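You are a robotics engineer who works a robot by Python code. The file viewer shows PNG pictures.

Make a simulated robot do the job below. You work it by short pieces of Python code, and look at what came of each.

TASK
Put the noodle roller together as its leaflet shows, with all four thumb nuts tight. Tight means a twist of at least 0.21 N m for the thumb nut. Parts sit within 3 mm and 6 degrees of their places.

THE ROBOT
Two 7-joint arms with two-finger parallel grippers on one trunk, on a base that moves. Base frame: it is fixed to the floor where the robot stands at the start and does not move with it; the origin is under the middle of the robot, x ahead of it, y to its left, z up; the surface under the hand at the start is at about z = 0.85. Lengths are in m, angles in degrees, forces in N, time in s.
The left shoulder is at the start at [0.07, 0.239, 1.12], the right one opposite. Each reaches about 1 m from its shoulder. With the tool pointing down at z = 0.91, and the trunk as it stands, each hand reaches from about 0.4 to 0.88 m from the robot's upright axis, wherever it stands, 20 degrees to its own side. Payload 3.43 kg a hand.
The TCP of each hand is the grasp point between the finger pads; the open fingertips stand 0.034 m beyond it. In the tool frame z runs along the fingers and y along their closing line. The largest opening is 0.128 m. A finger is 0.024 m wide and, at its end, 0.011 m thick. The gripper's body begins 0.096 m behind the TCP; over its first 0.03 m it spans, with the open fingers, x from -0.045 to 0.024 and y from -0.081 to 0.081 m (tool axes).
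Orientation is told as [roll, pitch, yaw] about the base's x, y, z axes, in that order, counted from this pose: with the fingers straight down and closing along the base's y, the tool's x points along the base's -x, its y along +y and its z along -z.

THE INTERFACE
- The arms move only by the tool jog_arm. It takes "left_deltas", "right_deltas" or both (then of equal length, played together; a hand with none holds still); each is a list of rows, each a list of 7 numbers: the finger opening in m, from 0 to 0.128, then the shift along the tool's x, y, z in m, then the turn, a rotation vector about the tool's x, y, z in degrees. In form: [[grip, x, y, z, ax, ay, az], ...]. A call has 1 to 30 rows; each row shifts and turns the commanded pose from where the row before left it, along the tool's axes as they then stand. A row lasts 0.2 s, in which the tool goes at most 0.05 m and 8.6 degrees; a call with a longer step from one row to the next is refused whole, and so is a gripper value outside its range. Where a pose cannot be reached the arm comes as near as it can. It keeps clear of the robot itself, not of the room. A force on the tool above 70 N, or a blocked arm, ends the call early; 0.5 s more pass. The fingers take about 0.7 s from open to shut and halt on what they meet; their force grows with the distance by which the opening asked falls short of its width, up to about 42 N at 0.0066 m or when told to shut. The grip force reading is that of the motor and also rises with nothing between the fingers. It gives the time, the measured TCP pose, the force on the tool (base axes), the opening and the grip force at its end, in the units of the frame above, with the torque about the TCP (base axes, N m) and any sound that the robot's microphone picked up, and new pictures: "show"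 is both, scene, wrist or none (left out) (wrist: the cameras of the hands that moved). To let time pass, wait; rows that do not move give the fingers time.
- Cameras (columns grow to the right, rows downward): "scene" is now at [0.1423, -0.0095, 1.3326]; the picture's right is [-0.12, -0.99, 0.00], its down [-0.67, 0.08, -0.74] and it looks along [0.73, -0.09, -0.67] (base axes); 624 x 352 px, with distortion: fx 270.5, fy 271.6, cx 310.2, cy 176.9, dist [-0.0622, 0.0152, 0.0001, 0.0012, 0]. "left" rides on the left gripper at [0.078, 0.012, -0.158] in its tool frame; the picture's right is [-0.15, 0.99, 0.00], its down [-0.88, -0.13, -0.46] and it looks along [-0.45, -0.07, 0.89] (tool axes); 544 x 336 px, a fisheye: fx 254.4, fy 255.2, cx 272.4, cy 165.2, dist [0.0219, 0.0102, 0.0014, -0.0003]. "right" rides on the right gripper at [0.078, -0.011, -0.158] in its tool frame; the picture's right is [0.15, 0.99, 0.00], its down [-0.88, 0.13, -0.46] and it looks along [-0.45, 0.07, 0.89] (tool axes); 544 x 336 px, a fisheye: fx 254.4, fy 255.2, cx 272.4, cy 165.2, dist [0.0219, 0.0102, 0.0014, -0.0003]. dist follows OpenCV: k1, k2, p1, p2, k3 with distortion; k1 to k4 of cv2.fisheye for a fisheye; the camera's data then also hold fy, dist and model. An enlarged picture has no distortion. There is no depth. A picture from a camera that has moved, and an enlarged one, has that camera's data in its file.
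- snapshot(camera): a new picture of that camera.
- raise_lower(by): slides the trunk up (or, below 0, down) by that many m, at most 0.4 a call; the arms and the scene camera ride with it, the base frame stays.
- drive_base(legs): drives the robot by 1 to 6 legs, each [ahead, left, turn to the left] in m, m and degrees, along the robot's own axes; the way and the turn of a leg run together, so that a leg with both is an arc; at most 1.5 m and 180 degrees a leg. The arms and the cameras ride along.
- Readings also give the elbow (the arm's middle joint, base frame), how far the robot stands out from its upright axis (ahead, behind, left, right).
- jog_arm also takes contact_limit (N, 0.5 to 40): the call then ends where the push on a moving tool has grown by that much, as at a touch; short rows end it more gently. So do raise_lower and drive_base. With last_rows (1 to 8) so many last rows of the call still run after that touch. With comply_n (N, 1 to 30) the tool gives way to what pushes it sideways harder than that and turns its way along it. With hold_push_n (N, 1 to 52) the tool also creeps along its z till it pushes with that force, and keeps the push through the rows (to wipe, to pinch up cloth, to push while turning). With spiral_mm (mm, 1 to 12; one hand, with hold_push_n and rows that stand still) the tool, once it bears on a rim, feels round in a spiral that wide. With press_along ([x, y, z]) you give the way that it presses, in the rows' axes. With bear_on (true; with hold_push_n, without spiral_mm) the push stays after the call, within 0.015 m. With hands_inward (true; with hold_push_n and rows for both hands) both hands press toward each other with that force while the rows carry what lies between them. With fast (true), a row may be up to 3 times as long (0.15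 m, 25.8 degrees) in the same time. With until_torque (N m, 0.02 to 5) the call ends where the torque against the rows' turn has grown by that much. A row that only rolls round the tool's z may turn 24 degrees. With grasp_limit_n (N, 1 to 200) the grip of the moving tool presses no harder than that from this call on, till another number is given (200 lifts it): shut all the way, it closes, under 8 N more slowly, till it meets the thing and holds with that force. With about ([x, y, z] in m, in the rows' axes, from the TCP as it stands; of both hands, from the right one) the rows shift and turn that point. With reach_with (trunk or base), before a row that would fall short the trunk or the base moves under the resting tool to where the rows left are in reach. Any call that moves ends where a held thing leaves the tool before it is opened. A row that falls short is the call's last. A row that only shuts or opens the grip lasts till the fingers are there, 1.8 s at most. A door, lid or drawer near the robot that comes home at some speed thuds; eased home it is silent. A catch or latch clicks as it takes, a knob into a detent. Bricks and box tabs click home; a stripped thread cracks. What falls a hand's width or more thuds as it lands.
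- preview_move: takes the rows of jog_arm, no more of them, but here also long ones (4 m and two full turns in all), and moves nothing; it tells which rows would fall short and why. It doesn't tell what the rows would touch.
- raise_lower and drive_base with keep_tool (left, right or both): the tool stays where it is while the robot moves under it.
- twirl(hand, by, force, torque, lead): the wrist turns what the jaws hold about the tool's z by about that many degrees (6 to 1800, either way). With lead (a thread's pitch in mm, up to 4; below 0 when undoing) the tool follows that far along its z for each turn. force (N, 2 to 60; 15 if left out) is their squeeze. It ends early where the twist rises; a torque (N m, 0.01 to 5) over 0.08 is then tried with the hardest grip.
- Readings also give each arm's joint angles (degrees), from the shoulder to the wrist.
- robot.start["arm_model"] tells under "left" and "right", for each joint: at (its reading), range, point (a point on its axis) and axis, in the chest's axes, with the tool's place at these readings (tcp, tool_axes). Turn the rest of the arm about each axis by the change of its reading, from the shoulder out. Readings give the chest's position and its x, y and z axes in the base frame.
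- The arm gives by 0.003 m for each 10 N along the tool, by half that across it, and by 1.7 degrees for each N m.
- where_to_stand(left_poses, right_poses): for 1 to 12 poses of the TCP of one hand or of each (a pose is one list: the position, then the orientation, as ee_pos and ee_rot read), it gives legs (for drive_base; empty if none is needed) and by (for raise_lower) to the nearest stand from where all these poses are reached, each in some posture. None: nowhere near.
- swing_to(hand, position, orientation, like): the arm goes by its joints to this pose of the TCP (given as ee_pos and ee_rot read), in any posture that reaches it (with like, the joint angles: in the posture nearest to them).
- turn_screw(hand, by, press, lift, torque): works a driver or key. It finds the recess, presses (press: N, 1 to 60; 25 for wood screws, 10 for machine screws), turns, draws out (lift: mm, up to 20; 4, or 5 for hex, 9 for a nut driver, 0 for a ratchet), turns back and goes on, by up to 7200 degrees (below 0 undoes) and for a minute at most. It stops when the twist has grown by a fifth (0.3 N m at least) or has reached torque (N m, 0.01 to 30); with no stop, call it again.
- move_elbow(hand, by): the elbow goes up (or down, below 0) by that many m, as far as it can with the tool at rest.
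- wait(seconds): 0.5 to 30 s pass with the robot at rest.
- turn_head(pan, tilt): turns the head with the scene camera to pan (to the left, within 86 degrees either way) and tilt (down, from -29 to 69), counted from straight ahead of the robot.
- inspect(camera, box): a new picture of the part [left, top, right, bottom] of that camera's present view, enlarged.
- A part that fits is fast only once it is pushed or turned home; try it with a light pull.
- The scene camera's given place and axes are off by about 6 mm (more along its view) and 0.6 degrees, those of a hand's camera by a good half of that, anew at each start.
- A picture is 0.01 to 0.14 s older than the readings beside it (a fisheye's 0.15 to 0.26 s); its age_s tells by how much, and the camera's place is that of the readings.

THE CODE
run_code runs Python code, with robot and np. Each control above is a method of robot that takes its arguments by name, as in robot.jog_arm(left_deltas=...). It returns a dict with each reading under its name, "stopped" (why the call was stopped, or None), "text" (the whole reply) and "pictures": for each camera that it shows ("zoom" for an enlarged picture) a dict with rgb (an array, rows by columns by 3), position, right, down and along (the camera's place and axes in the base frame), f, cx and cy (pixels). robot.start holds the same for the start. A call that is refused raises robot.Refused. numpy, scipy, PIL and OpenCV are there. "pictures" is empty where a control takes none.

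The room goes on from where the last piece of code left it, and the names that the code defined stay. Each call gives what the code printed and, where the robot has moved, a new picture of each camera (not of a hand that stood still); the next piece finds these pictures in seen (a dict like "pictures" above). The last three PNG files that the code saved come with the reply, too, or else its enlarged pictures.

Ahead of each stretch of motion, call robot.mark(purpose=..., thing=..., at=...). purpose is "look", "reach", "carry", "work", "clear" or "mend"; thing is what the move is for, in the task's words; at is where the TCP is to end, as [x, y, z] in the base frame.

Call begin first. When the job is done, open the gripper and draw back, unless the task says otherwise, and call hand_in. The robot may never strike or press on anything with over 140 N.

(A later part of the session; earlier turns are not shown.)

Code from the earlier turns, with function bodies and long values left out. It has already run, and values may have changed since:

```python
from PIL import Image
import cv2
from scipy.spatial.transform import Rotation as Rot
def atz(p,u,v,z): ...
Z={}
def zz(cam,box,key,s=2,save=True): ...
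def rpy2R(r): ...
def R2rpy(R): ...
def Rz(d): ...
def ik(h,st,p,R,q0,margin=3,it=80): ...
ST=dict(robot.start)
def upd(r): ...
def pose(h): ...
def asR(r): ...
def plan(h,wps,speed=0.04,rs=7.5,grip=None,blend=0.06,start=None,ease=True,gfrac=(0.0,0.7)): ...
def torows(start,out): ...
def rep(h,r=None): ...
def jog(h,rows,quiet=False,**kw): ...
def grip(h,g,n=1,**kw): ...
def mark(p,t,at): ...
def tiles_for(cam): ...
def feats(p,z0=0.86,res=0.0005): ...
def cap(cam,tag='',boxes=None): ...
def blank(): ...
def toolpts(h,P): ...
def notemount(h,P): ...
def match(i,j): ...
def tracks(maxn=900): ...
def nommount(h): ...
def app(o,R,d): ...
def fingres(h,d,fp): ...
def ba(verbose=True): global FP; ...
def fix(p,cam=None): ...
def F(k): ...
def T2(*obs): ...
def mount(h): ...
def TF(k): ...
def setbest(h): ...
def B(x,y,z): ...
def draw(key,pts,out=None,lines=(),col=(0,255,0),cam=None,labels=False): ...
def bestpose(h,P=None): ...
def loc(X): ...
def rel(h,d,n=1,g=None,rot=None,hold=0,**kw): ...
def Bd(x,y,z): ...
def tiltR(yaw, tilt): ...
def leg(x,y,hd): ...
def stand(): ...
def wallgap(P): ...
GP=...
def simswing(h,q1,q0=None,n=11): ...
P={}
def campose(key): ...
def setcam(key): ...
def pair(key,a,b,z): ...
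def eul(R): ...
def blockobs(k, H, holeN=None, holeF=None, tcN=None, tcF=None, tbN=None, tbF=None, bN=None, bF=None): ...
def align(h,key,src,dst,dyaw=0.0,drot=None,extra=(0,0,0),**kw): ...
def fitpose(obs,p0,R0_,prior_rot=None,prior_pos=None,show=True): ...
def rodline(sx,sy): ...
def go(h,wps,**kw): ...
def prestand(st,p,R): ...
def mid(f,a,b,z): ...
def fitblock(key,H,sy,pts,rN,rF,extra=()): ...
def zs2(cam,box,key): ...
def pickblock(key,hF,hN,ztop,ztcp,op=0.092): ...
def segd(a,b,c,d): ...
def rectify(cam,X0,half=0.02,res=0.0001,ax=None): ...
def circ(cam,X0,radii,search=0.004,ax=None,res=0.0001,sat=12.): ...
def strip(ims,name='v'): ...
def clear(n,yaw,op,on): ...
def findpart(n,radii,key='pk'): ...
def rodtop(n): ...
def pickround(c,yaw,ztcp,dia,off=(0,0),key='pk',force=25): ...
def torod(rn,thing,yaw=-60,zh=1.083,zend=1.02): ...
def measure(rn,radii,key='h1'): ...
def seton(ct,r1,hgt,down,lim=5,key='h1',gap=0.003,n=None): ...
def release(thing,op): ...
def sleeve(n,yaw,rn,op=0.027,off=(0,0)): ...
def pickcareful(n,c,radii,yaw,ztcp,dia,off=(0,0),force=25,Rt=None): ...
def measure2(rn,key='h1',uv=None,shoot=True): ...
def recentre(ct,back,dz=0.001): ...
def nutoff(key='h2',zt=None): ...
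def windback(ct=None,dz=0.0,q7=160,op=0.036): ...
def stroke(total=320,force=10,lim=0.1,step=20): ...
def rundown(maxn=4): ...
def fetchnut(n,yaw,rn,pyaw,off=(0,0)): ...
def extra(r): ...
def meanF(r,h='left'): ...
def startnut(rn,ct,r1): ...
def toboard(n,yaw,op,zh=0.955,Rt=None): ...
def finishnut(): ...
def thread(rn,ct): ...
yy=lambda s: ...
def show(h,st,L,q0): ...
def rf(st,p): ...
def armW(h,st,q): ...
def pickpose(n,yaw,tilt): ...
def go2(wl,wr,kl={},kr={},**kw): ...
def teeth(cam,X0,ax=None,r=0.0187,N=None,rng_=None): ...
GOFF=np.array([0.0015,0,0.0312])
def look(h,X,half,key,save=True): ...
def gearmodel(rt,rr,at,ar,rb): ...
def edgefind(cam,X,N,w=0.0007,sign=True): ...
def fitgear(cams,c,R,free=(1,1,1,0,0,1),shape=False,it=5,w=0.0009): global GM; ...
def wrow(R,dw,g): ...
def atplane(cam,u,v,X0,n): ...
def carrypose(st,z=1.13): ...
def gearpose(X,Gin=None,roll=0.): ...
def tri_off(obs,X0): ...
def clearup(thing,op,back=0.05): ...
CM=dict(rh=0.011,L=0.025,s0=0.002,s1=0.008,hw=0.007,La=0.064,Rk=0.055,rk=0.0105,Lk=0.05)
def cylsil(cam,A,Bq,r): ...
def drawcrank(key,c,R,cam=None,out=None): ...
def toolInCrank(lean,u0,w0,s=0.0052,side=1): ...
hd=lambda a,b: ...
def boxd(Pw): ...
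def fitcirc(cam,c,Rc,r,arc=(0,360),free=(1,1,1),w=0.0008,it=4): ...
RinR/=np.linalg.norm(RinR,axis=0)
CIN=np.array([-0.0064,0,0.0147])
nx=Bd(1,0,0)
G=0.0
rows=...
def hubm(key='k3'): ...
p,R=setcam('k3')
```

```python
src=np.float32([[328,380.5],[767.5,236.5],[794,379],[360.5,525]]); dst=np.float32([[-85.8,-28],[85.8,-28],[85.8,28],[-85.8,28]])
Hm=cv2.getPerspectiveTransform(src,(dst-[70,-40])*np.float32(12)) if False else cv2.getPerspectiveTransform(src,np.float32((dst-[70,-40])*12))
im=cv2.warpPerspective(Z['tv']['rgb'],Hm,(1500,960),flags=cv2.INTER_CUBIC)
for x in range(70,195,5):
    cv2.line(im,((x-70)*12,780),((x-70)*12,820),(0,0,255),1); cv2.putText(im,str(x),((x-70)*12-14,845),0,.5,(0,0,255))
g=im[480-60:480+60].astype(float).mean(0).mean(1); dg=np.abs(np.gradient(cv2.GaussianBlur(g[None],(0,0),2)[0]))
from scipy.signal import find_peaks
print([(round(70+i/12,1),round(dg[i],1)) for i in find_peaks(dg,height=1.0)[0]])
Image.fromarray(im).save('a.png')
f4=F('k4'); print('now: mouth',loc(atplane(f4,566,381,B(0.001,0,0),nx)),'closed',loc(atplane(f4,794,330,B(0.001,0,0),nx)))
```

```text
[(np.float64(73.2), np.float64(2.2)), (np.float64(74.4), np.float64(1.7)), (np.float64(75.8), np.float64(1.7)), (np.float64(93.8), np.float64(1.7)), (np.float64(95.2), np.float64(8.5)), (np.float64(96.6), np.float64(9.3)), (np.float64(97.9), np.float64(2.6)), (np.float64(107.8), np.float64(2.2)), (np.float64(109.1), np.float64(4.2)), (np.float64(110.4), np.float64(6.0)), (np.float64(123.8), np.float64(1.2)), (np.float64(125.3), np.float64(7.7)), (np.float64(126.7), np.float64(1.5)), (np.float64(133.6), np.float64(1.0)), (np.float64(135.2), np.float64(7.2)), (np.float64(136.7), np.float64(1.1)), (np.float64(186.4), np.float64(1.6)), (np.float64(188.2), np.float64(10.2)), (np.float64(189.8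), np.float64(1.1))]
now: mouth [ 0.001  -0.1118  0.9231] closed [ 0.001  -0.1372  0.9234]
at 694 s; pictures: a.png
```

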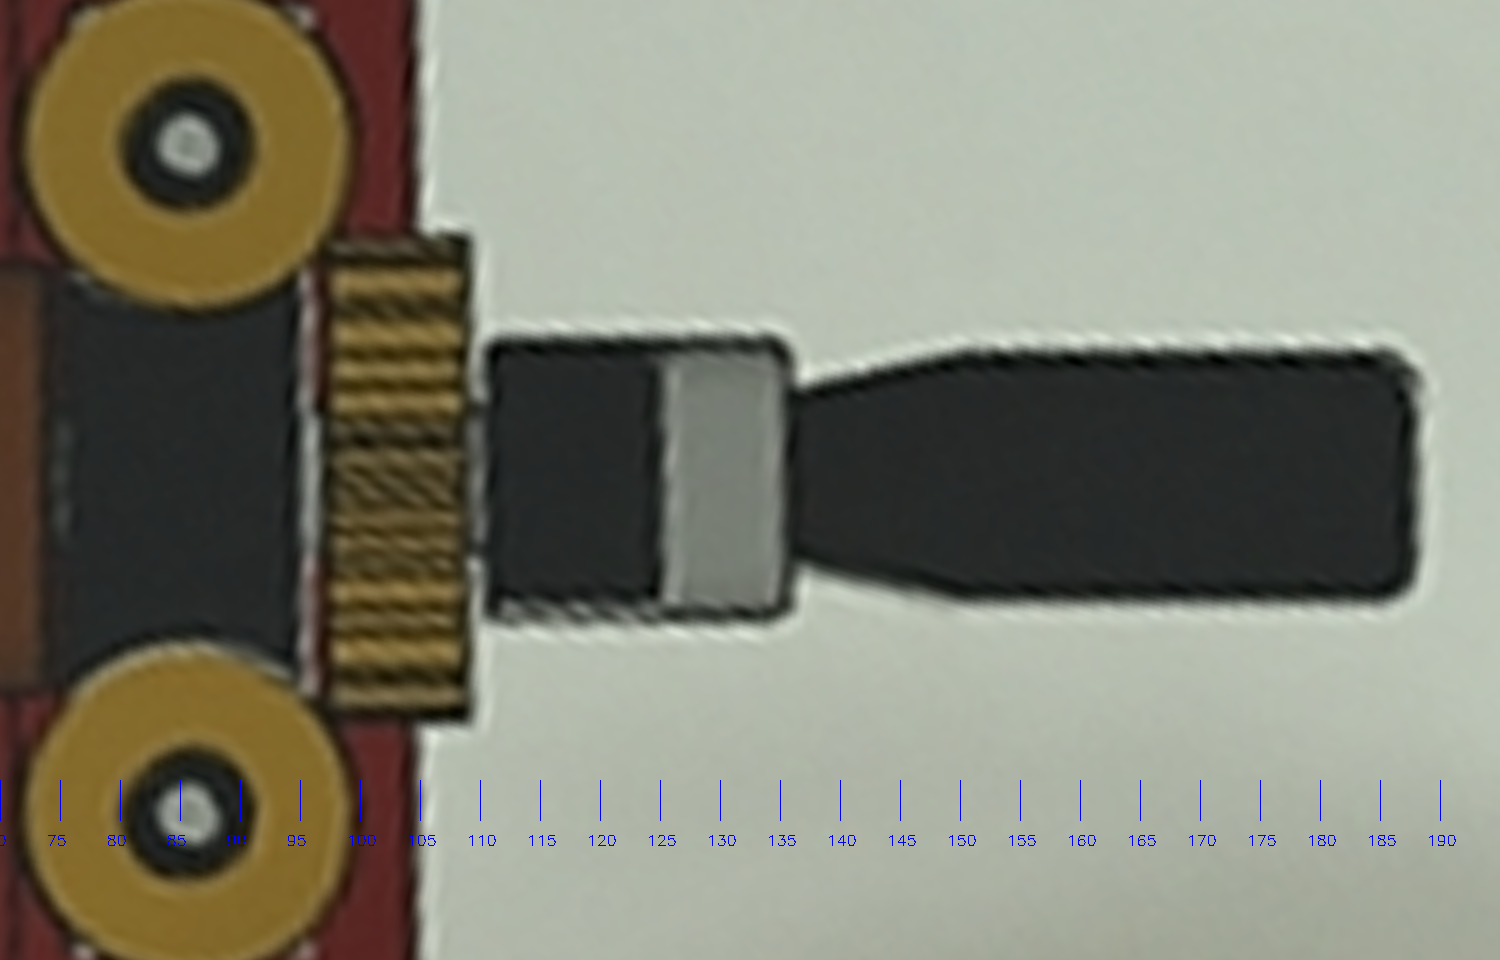

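```python
clearup('crank',0.036,back=0.045)
look('right',B(0,-0.135,0.91),45,'k6'); look('scene',B(0,-0.135,0.915),24,'k7')
st=stand(); TUCKp=rf(st,(0.39,0.14,1.22)); TUCKR=rpy2R([0,0,-86])
qT,e,W=ik('left',st,TUCKp,TUCKR,[152,26,-134,132,133,-55,-25],margin=6); print(qT.round(0),e,W[3]); simswing('left',qT,n=6)
SC=(0.262,0.17,65); P['cap']=np.array([1.0415,0.6245,0.8725])
Rg=tiltR(-12,15); show('right',SC,[('cap',np.array([1.0415,0.6245,0.8645])-Rg@GOFF,Rg),('hov',np.array([1.0415,0.6245,0.90])-Rg@GOFF,Rg)],[82,14,-102,69,-108,71,-95])
```

```text
right t 697.1 pos [0.5416, -0.5234, 1.1311] rot [0.1, 40.2, -86.2] F [-0.3, 0.5, 0.4] T [0.01, -0.02, 0.02] open 0.0355 gf 0.1 
   q [79.5, 73.0, -73.9, 135.2, -71.9, 59.2, -25.5] elbow [0.4104, -0.9817, 1.2729] stopped None
   TEXT: ["right joints allow a turn about the tool's z of: [200.0, -150.0]"]
[ 152.   26. -134.  133.  132.  -55.  -26.] 5.6572113940018803e-05 [0.2784 0.054  1.6317]
0.0 [ 0.52  -0.156  1.081] tilt 15 gap [0.543 0.76 ] zmin 1.044 elbow [0.35 0.2  1.36]
0.2 [ 0.506 -0.176  1.113] tilt 13 gap [0.554 0.782] zmin 1.077 elbow [0.36 0.18 1.41]
0.4 [ 0.49  -0.188  1.143] tilt 11 gap [0.568 0.799] zmin 1.106 elbow [0.36 0.15 1.47]
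0.6 [ 0.473 -0.192  1.169] tilt 7 gap [0.585 0.812] zmin 1.133 elbow [0.35 0.12 1.53]
0.8 [ 0.457 -0.19   1.195] tilt 4 gap [0.603 0.82 ] zmin 1.159 elbow [0.32 0.09 1.58]
1.0 [ 0.441 -0.185  1.22 ] tilt 0 gap [0.623 0.825] zmin 1.186 elbow [0.28 0.05 1.63]
   cap 0.0 [  80.   40. -101.   54. -102.   73.  -84.] elb [0.88 0.33 1.23] wr [0.98 0.64 1.12] 0.712
   hov 0.0 [  83.   42. -101.   57. -101.   76.  -84.] elb [0.89 0.32 1.24] wr [0.98 0.64 1.16] 0.705
at 697 s; pictures: scene, right, k6.png, k7.png
```

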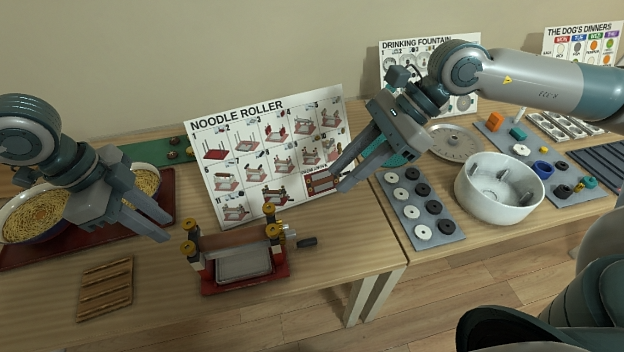

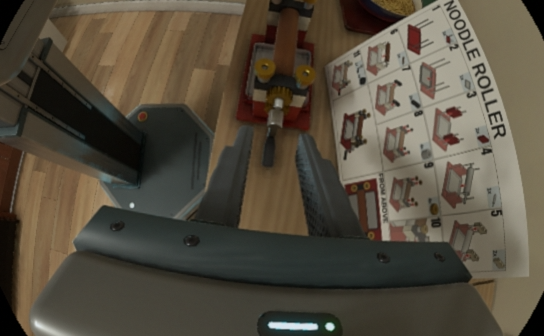

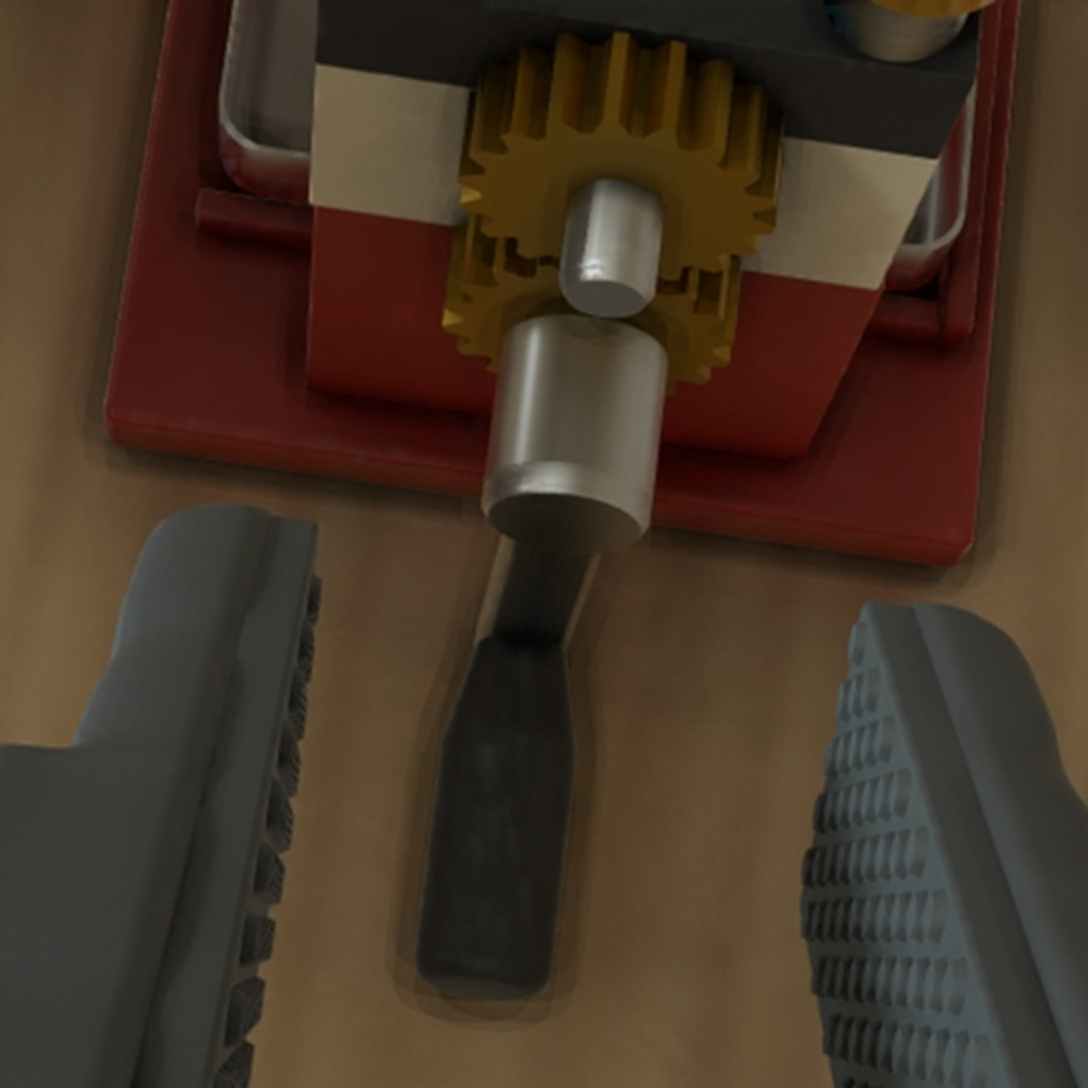

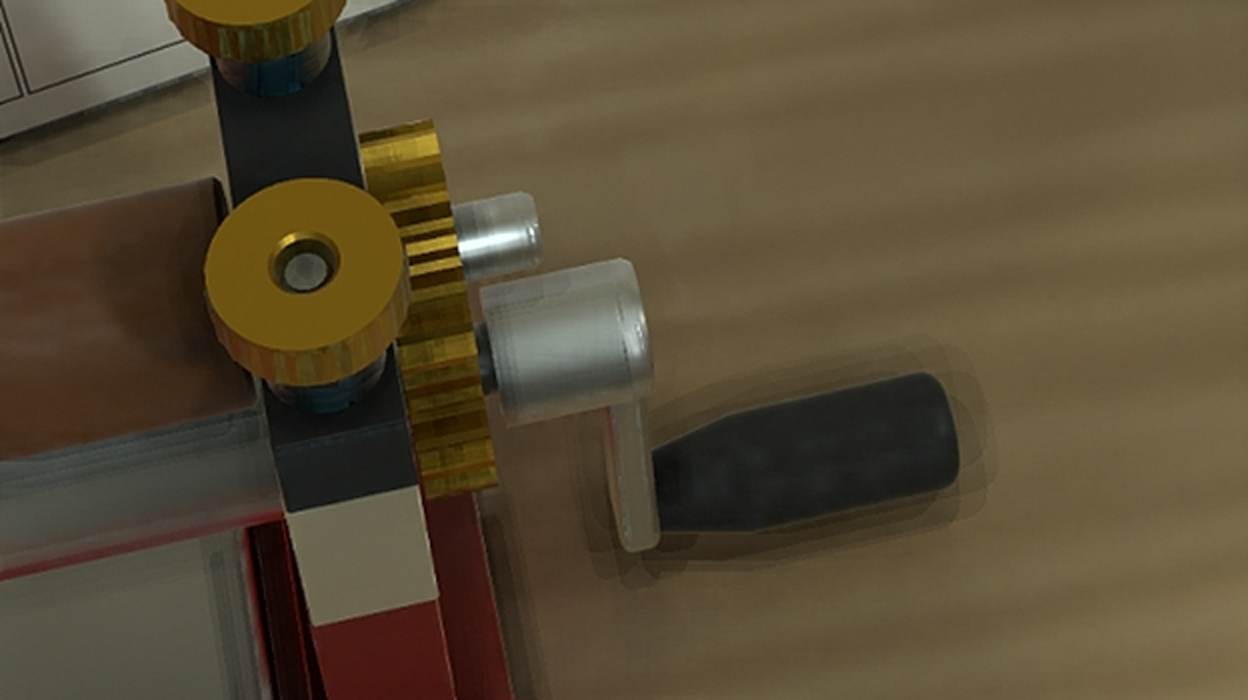

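```python
mark('clear','crank',TUCKp)
r=upd(robot.swing_to(hand='left',position=[float(x) for x in TUCKp],orientation=[0,0,-86],like=[float(x) for x in qT])); rep('left',r)
el=np.array(ST['left_elbow'])-[st[0],st[1],0]; print(np.hypot(el[0],el[1])); assert np.hypot(el[0],el[1])<0.54
mark('reach','end cap',np.array([1.0415,0.6245,0.8645])-Rg@GOFF)
r=upd(robot.drive_base(legs=[leg(*SC)])); print(ST['robot x, y, heading'],ST['stopped'],extra(r)); rep('right')
look('scene',P['cap'],16,'e1'); Image.fromarray(Z['cp1']['rgb']).save('a.png')
```

```text
left t 700.0 pos [0.4411, -0.1846, 1.2212] rot [0.0, -0.1, -86.1] F [0.0, -0.1, -0.6] T [-0.04, 0.01, 0.0] open 0.03 gf 0.0 
   q [149.9, 28.6, -129.7, 133.5, 130.1, -58.2, -21.8] elbow [0.286, 0.0722, 1.6177] stopped None
0.5062132752111504
[0.2525, 0.1617, 65.5] None ['cut short: leg 1']
right t 703.9 pos [0.6253, 0.468, 1.1305] rot [0.0, 40.2, -30.9] F [-0.1, -0.1, 0.2] T [-0.01, -0.01, 0.01] open 0.0355 gf 0.1 
   q [81.0, 73.1, -75.5, 135.1, -71.5, 58.9, -25.7] elbow [0.9289, 0.1009, 1.2746] stopped None
at 704 s; pictures: scene, right, left, e1.png, a.png
```

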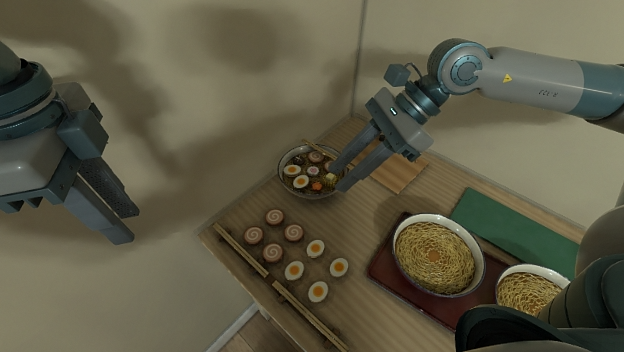

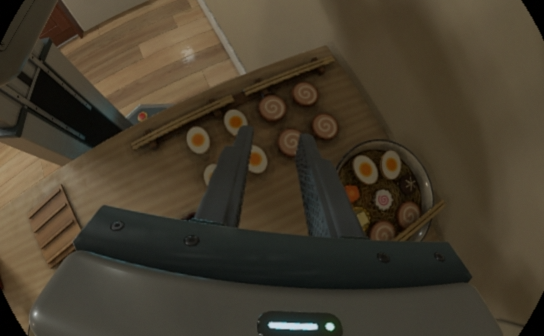

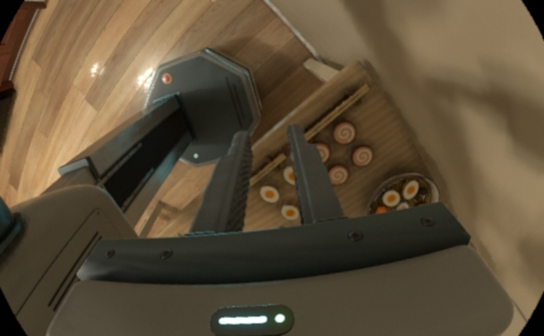

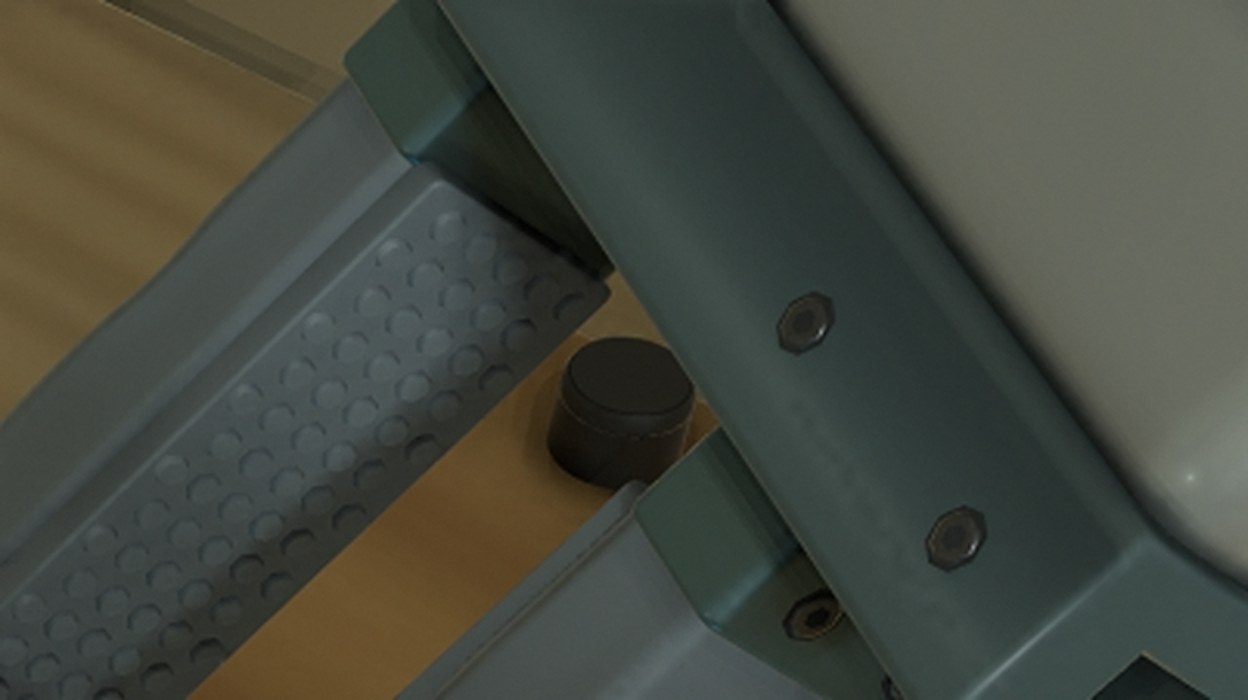

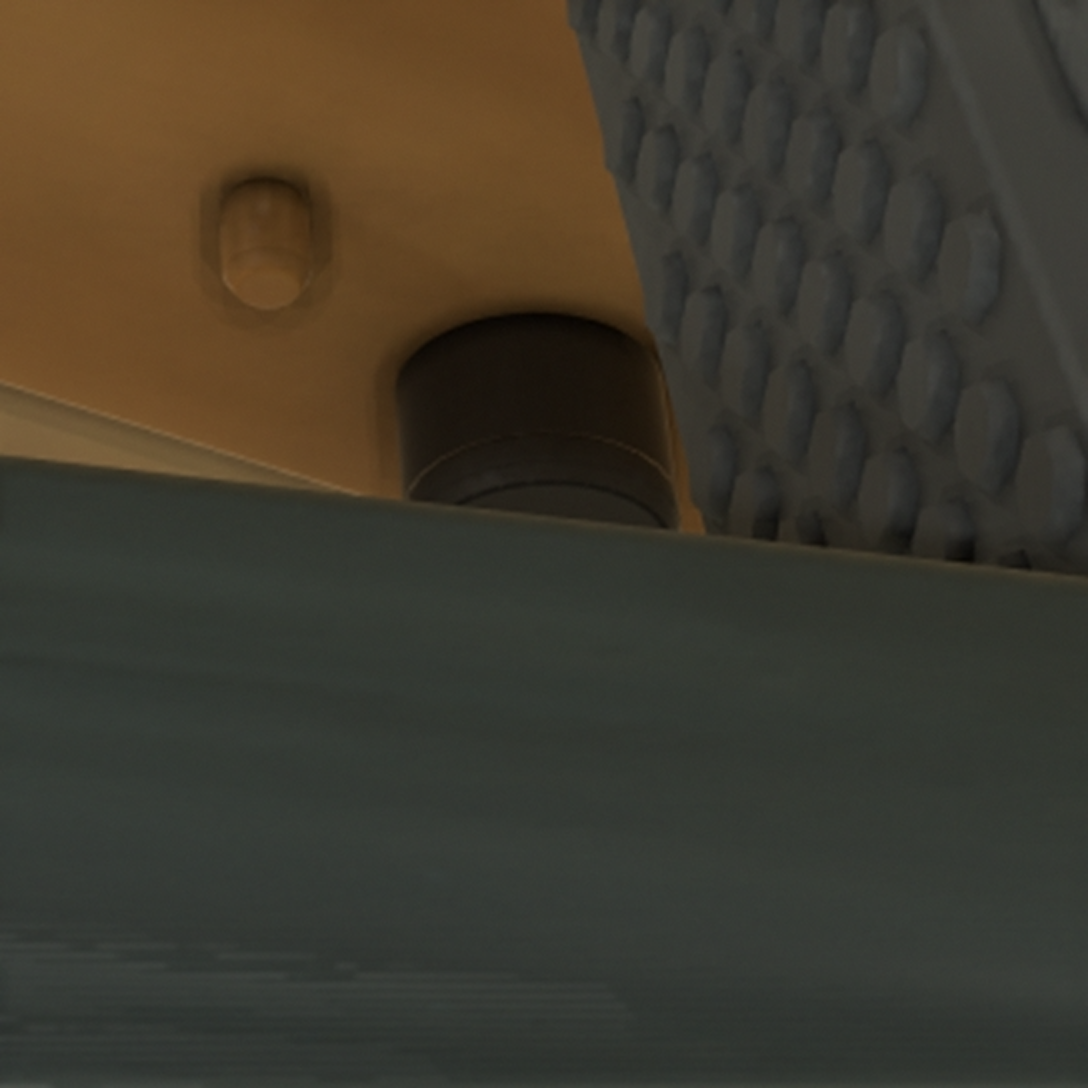

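```python
print(r['text']); print([k for k in r.keys()])
zz('right',[40,20,200,180],'col'); zz('left',[90,30,290,230],'col2')
```

```text
clock: 703.9
left_ee_pos: [0.2898, 0.5787, 1.2195]
left_ee_rot: [-0.2, -0.1, -30.7]
left_force: [1.0, -0.1, 0.0]
left_ft_torque: [0.02, -0.01, -0.01]
left_opening: 0.03
left_gripper_force: 0.1
left_joint angles: [149.8, 28.6, -129.7, 133.5, 130.1, -58.2, -21.8]
left_elbow: [-0.0122, 0.5967, 1.6153]
right_ee_pos: [0.6253, 0.468, 1.1305]
right_ee_rot: [0.0, 40.2, -30.9]
right_force: [-0.1, -0.1, 0.2]
right_ft_torque: [-0.01, -0.01, 0.01]
right_opening: 0.0355
right_gripper_force: 0.1
right_joint angles: [81.0, 73.1, -75.5, 135.1, -71.5, 58.9, -25.7]
right_elbow: [0.9289, 0.1009, 1.2746]
trunk travel left (down, up): [-0.771, 0.169]
robot x, y, heading: [0.2525, 0.1617, 65.5]
stands out: [0.492, 0.299, 0.504, 0.715]
chest position: [0.2562, 0.1673, 1.2897]
chest axes: [[0.4165, 0.9091, -0.0034], [-0.9091, 0.4165, 0.0006], [0.002, 0.0028, 1.0]]
head pan, tilt: [-19.9, 48.1]
cut short: leg 1
['stopped', 'text', 'clock', 'left_ee_pos', 'left_ee_rot', 'left_force', 'left_ft_torque', 'left_opening', 'left_gripper_force', 'left_joint angles', 'left_elbow', 'right_ee_pos', 'right_ee_rot', 'right_force', 'right_ft_torque', 'right_opening', 'right_gripper_force', 'right_joint angles', 'right_elbow', 'trunk travel left (down, up)', 'robot x, y, heading', 'stands out', 'chest position', 'chest axes', 'head pan, tilt', 'cut short', 'pictures']
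at 704 s; pictures: col.png, col2.png
```

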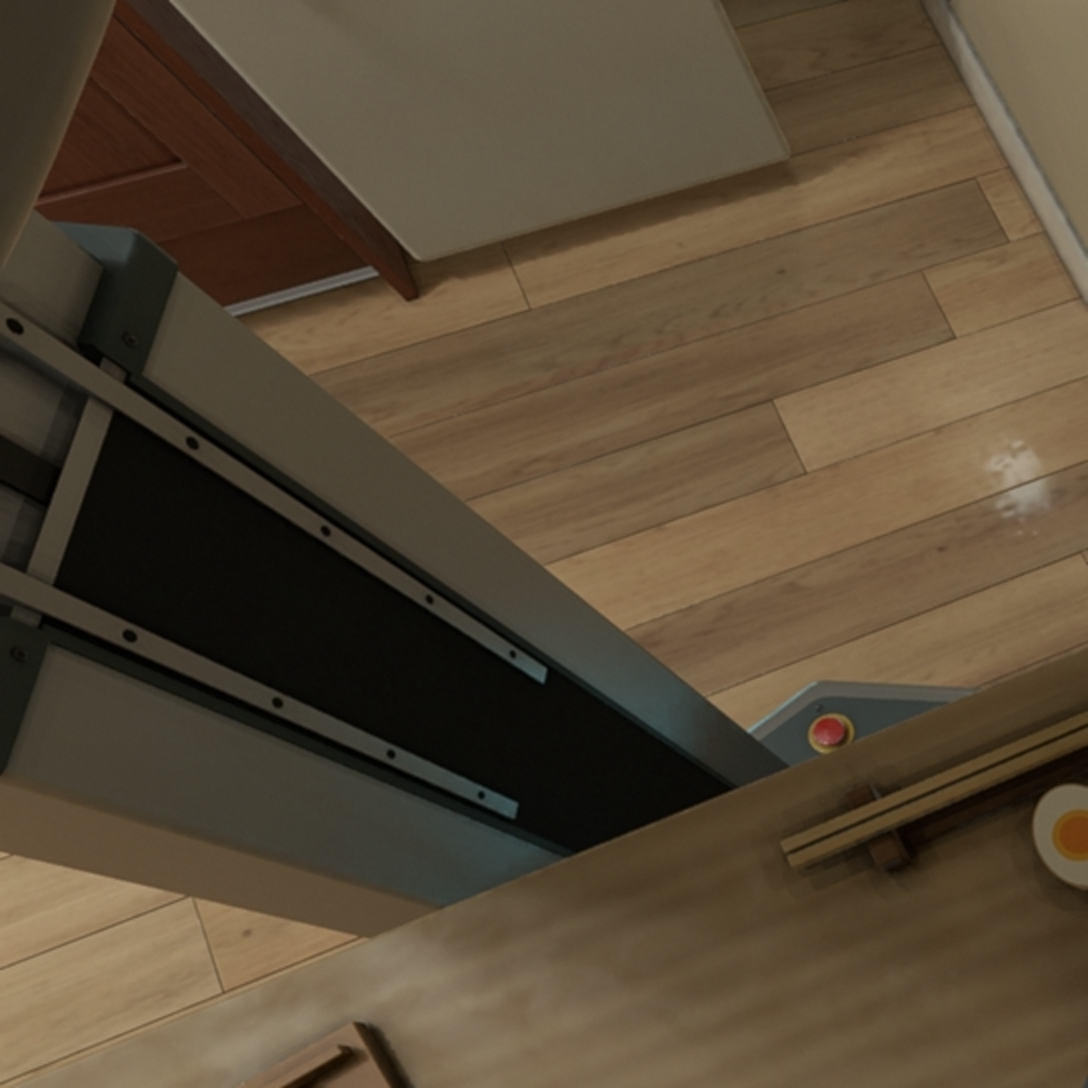

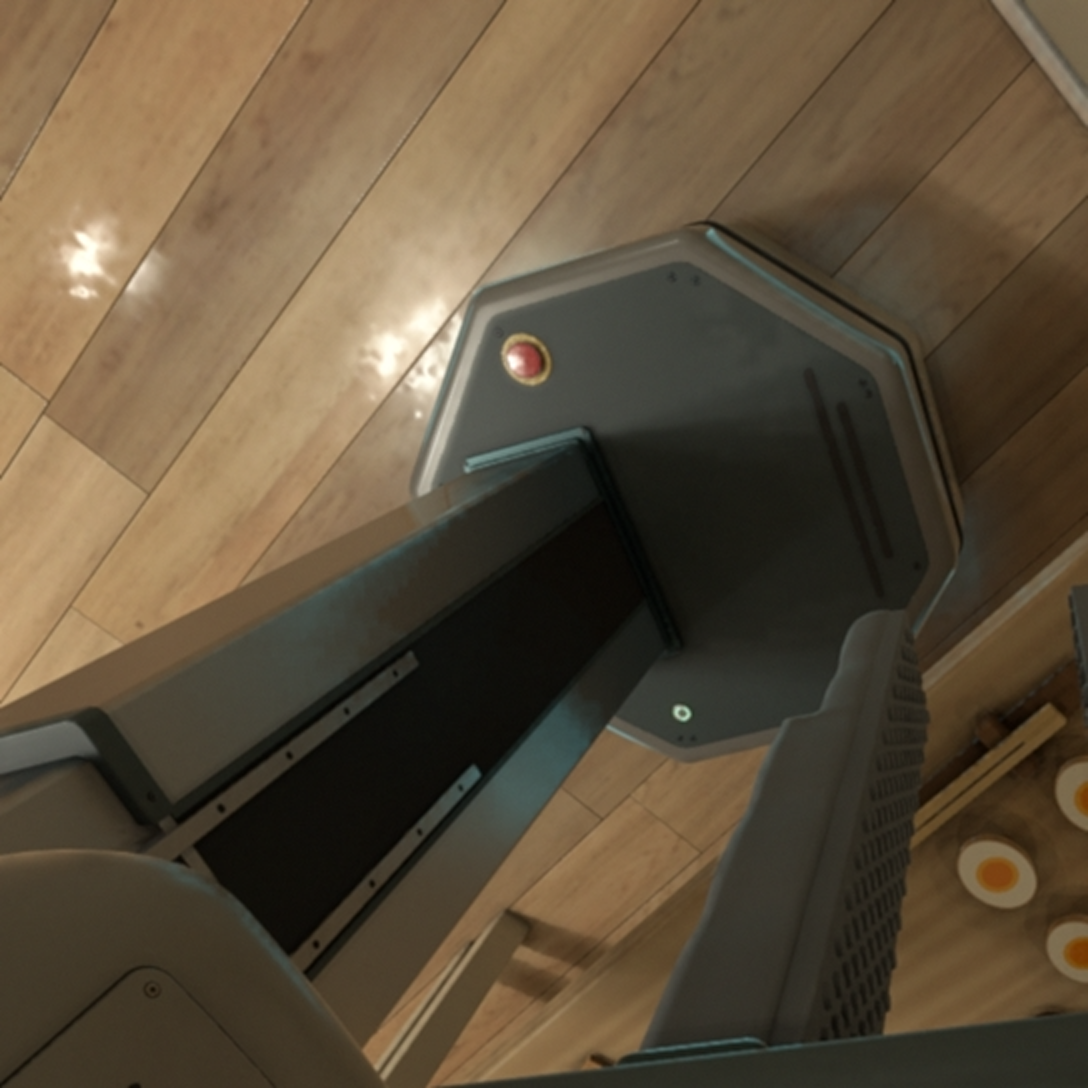

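```python
cE,e=T2(('e1',630,376),('gz3',510,623)); print(cE,e, atz(F('e1'),630,376,0.8725),atz(F('gz3'),510,623,0.8725))
cc=np.array([1.0405,0.6235,0.8725]); Rg=tiltR(-12,15); EOFF=np.array([-0.0015,0,0.0228])
tp=cc-Rg@EOFF; print(tp)
p,R=setbest('right'); wp=[(tp+[-0.10,-0.035,0.12],Rot.from_matrix(np.array([R,Rg])).mean(weights=[.08,.92]).as_matrix()),(tp+[0,0,0.030],Rg)]
s,out=plan('right',wp,speed=0.04); print([np.round(wallgap(GP@R_.T+q_),3).tolist() for g_,q_,R_ in out[-6:]])
go('right',wp,speed=0.04,grip=0.031,hold=1)
look('right',cc,45,'e2'); look('scene',cc,16,'e3')
```

```text
[1.0331 0.6211 0.8778] [0.6, 0.6] [1.0384 0.6235 0.8725] [1.036  0.6262 0.8725]
[1.0333 0.625  0.8941]
[[0.125, 0.111], [0.1, 0.099], [0.072, 0.089], [0.045, 0.08], [0.025, 0.074], [0.017, 0.071]]
right t 707.1 pos [1.0334, 0.6234, 0.9257] rot [0.1, -14.6, -12.1] F [0.1, -0.4, -0.3] T [-0.01, 0.05, -0.03] open 0.0309 gf 0.1 
   q [78.2, 43.0, -90.3, 57.2, -107.9, 78.9, -84.9] elbow [0.8807, 0.3152, 1.2254] stopped None
   TEXT: ["right joints allow a turn about the tool's z of: [260.0, -80.0]"]
at 707 s; pictures: scene, right, e2.png, e3.png
```

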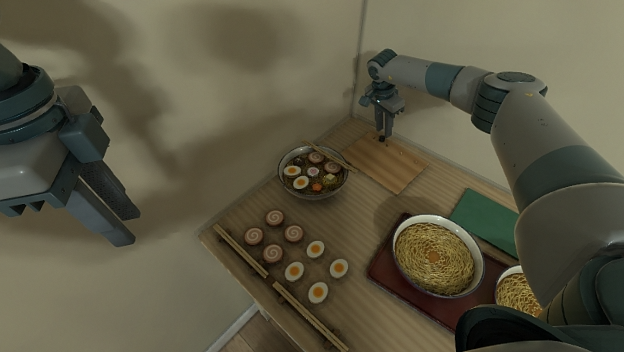

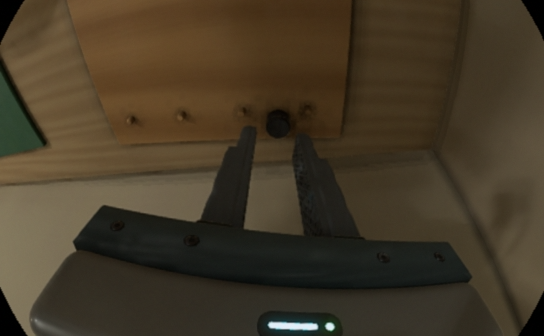

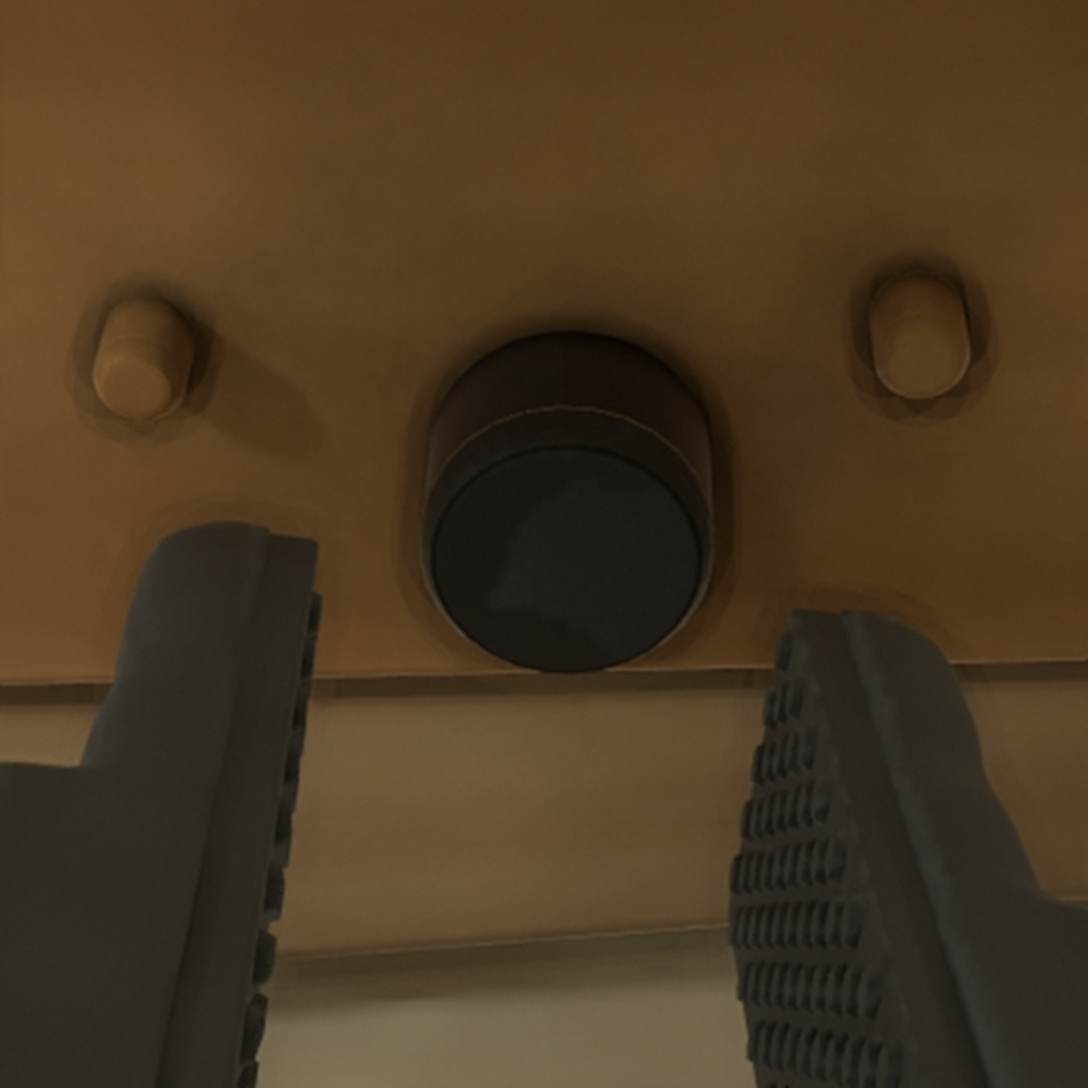

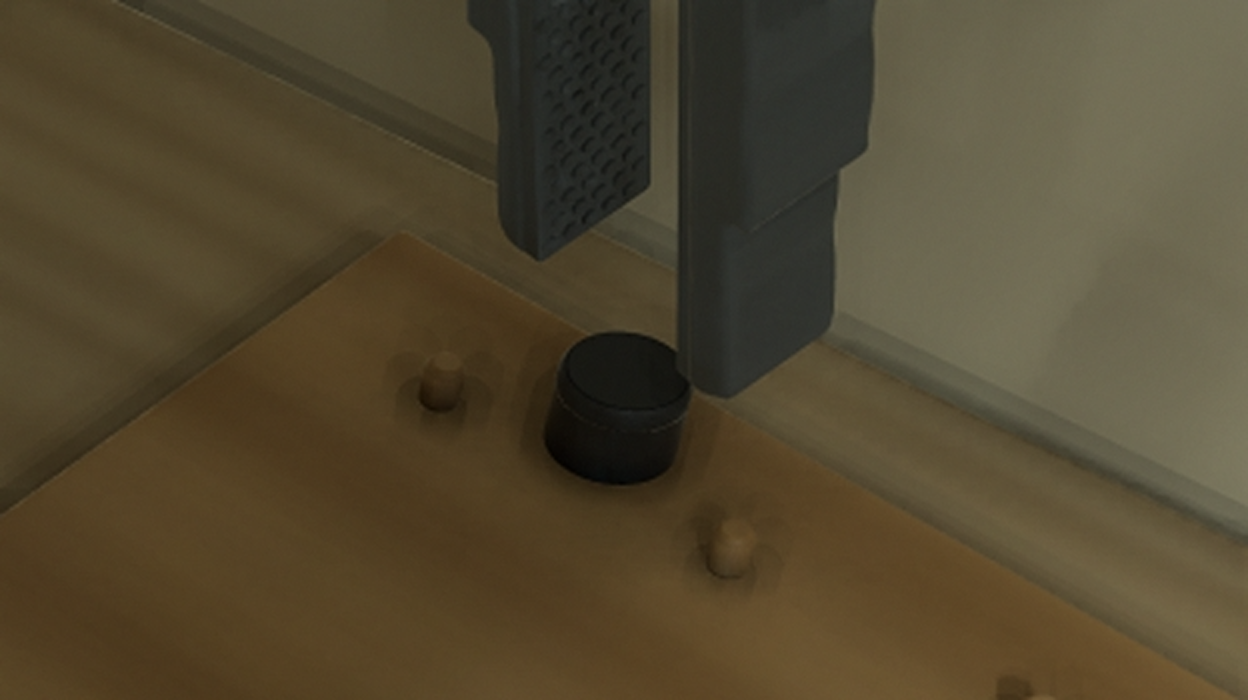

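```python
f=F('e2'); ct=atz(f,567,559,0.8725); Rz0=np.c_[[0,0,-1],[-1,0,0],[0,1,0]].astype(float)
print(ct,'top dia',np.linalg.norm(atz(f,433,560,0.8725)-atz(f,701,558,0.8725)),'outer',np.linalg.norm(atz(f,423,540,0.8705)-atz(f,714,540,0.8705)))
print('base front',np.linalg.norm((atz(f,570,331,0.8578)-ct)[:2]), 'tri',T2(('e2',567,559),('e3',626,371)))
Q=Rz(-12.1)
for n,uv in (('peg4',(924,362)),('peg3',(135,390))): print(n,(Q.T@(atz(f,*uv,0.8665)-ct))[:2].round(4))
p,R=campose('e2'); print(p,ct-R@EOFF-p)
for x,z in ((0.012,0.034),(0.012,0.025),(-0.012,0.034)): print((Q.T@(R@(np.array([x,0,z])-EOFF))).round(4))
```

```text
[1.0401 0.6251 0.8725] top dia 0.019755075774919986 outer 0.02157252256213783
base front 0.01061704736604822 tri (array([1.0419, 0.625 , 0.8695]), [0.2, 0.2])
peg4 [-0.0169  0.0232]
peg3 [-0.0054 -0.033 ]
[1.0334 0.6244 0.9245] [-0.0004  0.0022 -0.0303]
[-0.0102  0.     -0.0143]
[-0.0125  0.     -0.0056]
[ 0.013   0.     -0.0082]
at 707 s; pictures: none, as the robot has not moved
```

```python
EOFF=np.array([0.001,0,0.0230]); p,R=setcam('e2'); d=ct-R@EOFF-p; print(d); G=0.029
rows=[wrow(R,[d[0],d[1],-0.003],G)]+[wrow(R,[0,0,(d[2]+0.007)/6],G)]*6+[wrow(R,[0,0,-0.00133],G)]*3+[[G,0,0,0,0,0,0]]
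r=jog('right',rows,contact_limit=3)
look('right',ct,40,'e4'); look('scene',ct,14,'e5')
tf=TF('e4'); dn=R.T@[0,0,-1]; print(campose('e4')[0])
```

```text
[ 0.002   0.0017 -0.0295]
right t 709.6 pos [1.0366, 0.6277, 0.8955] rot [0.2, -14.7, -12.1] F [0.1, -0.8, -0.6] T [0.0, -0.03, -0.03] open 0.029 gf 0.1 
   q [75.9, 41.0, -90.4, 53.3, -108.1, 76.1, -86.0] elbow [0.8752, 0.3213, 1.2073] stopped None
   TEXT: ["right joints allow a turn about the tool's z of: [260.0, -80.0]"]
[1.0354 0.6287 0.8954]
at 710 s; pictures: scene, right, e4.png, e5.png
```

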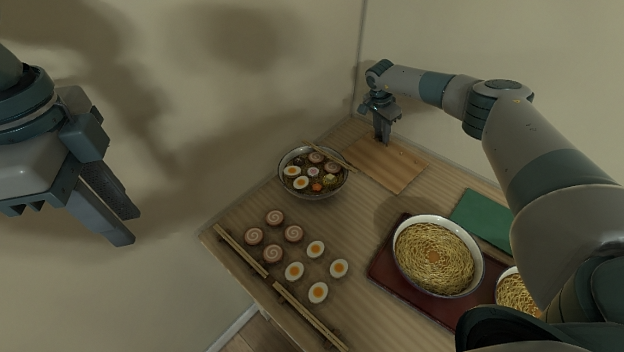

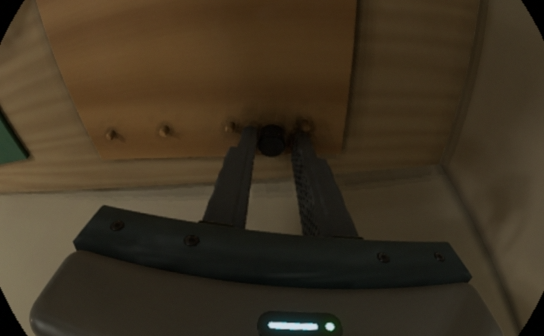

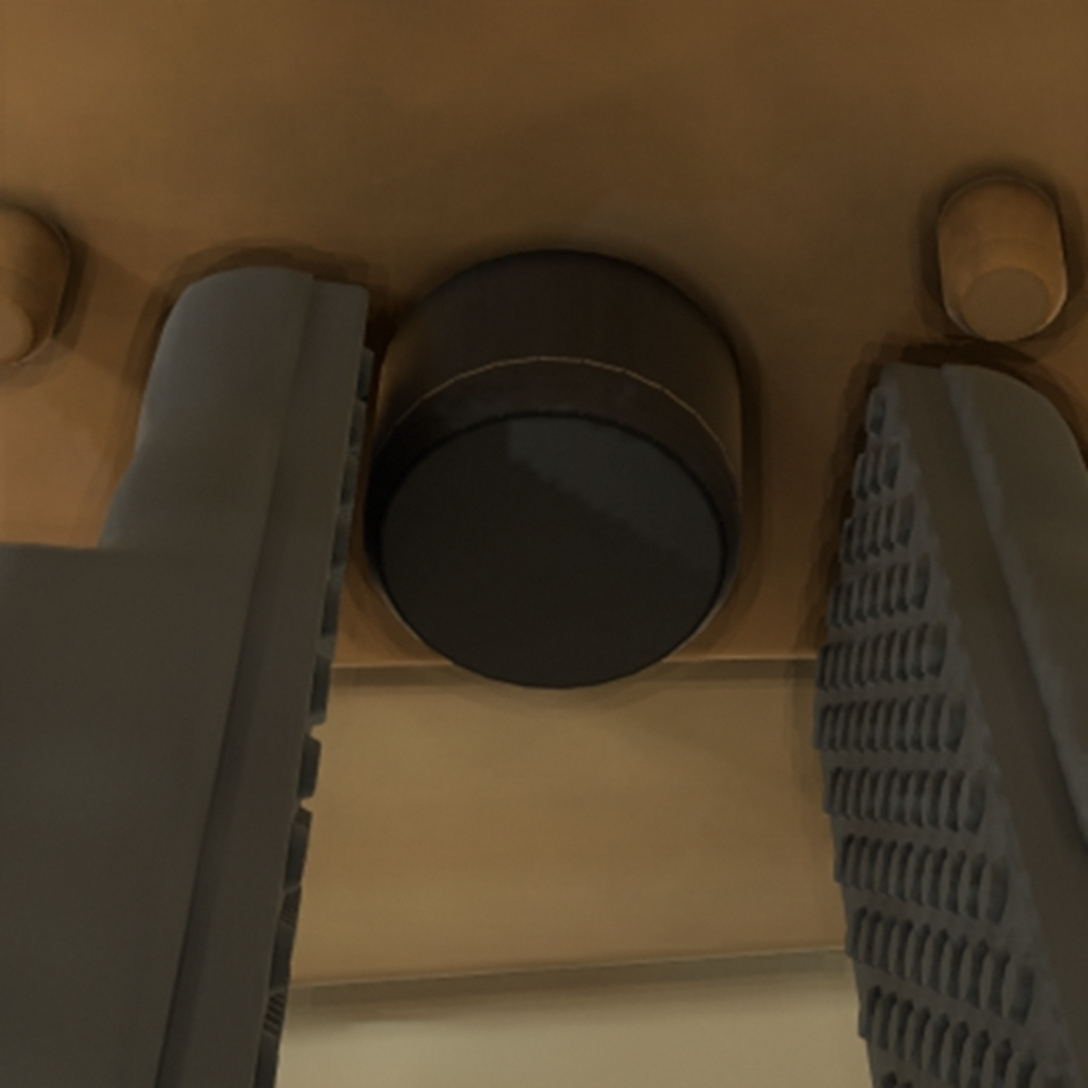

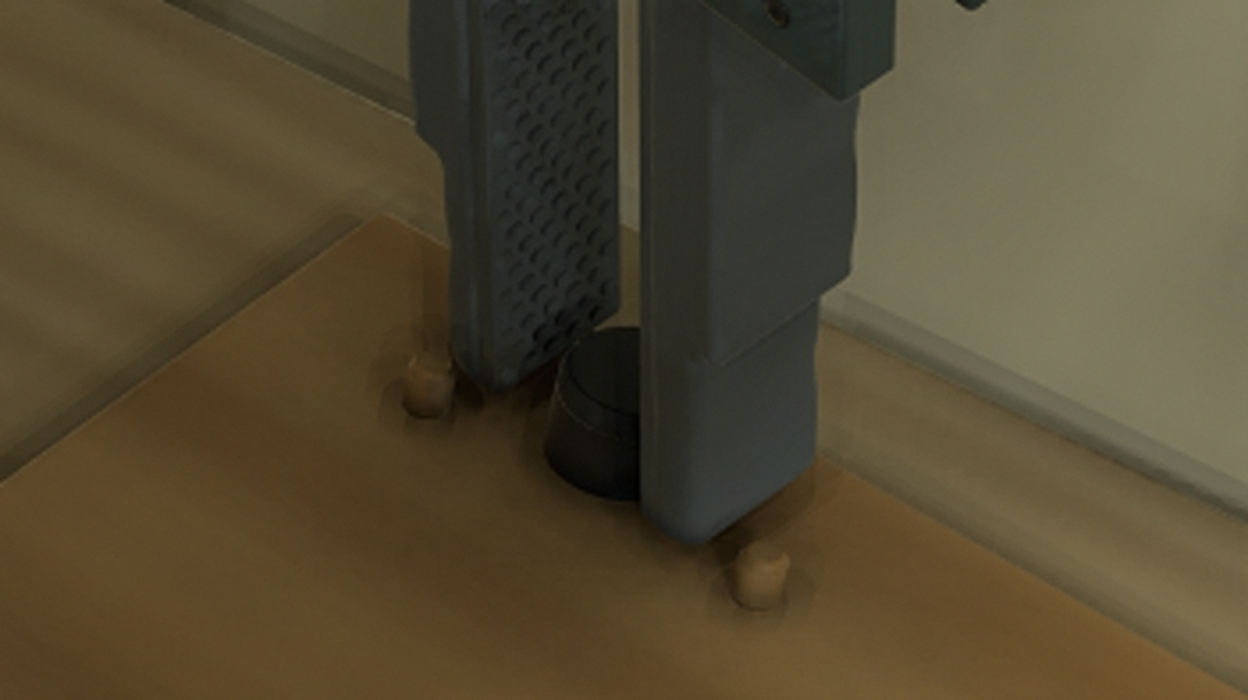

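```python
c4=atplane(tf,553,550,dn*0.0229,dn); print(c4)
r=jog('right',[[0.0265,0,float(c4[1]),0,0,0,0],[0.0,0,0,0,0,0,0]],grasp_limit_n=35)
look('right',ct,40,'e6'); tf=TF('e6'); print(campose('e6')[0])
```

```text
[ 0.0014 -0.0028  0.0233]
right t 710.7 pos [1.0353, 0.6264, 0.8952] rot [0.1, -14.6, -12.1] F [-0.7, 0.1, 0.2] T [0.0, 0.02, 0.04] open 0.0209 gf 33.3 
   q [75.9, 41.3, -90.4, 53.6, -108.0, 76.2, -86.0] elbow [0.8742, 0.3206, 1.2106] stopped None
   TEXT: ["right joints allow a turn about the tool's z of: [260.0, -80.0]"]
[1.0344 0.6262 0.895 ]
at 711 s; pictures: scene, right, e6.png
```

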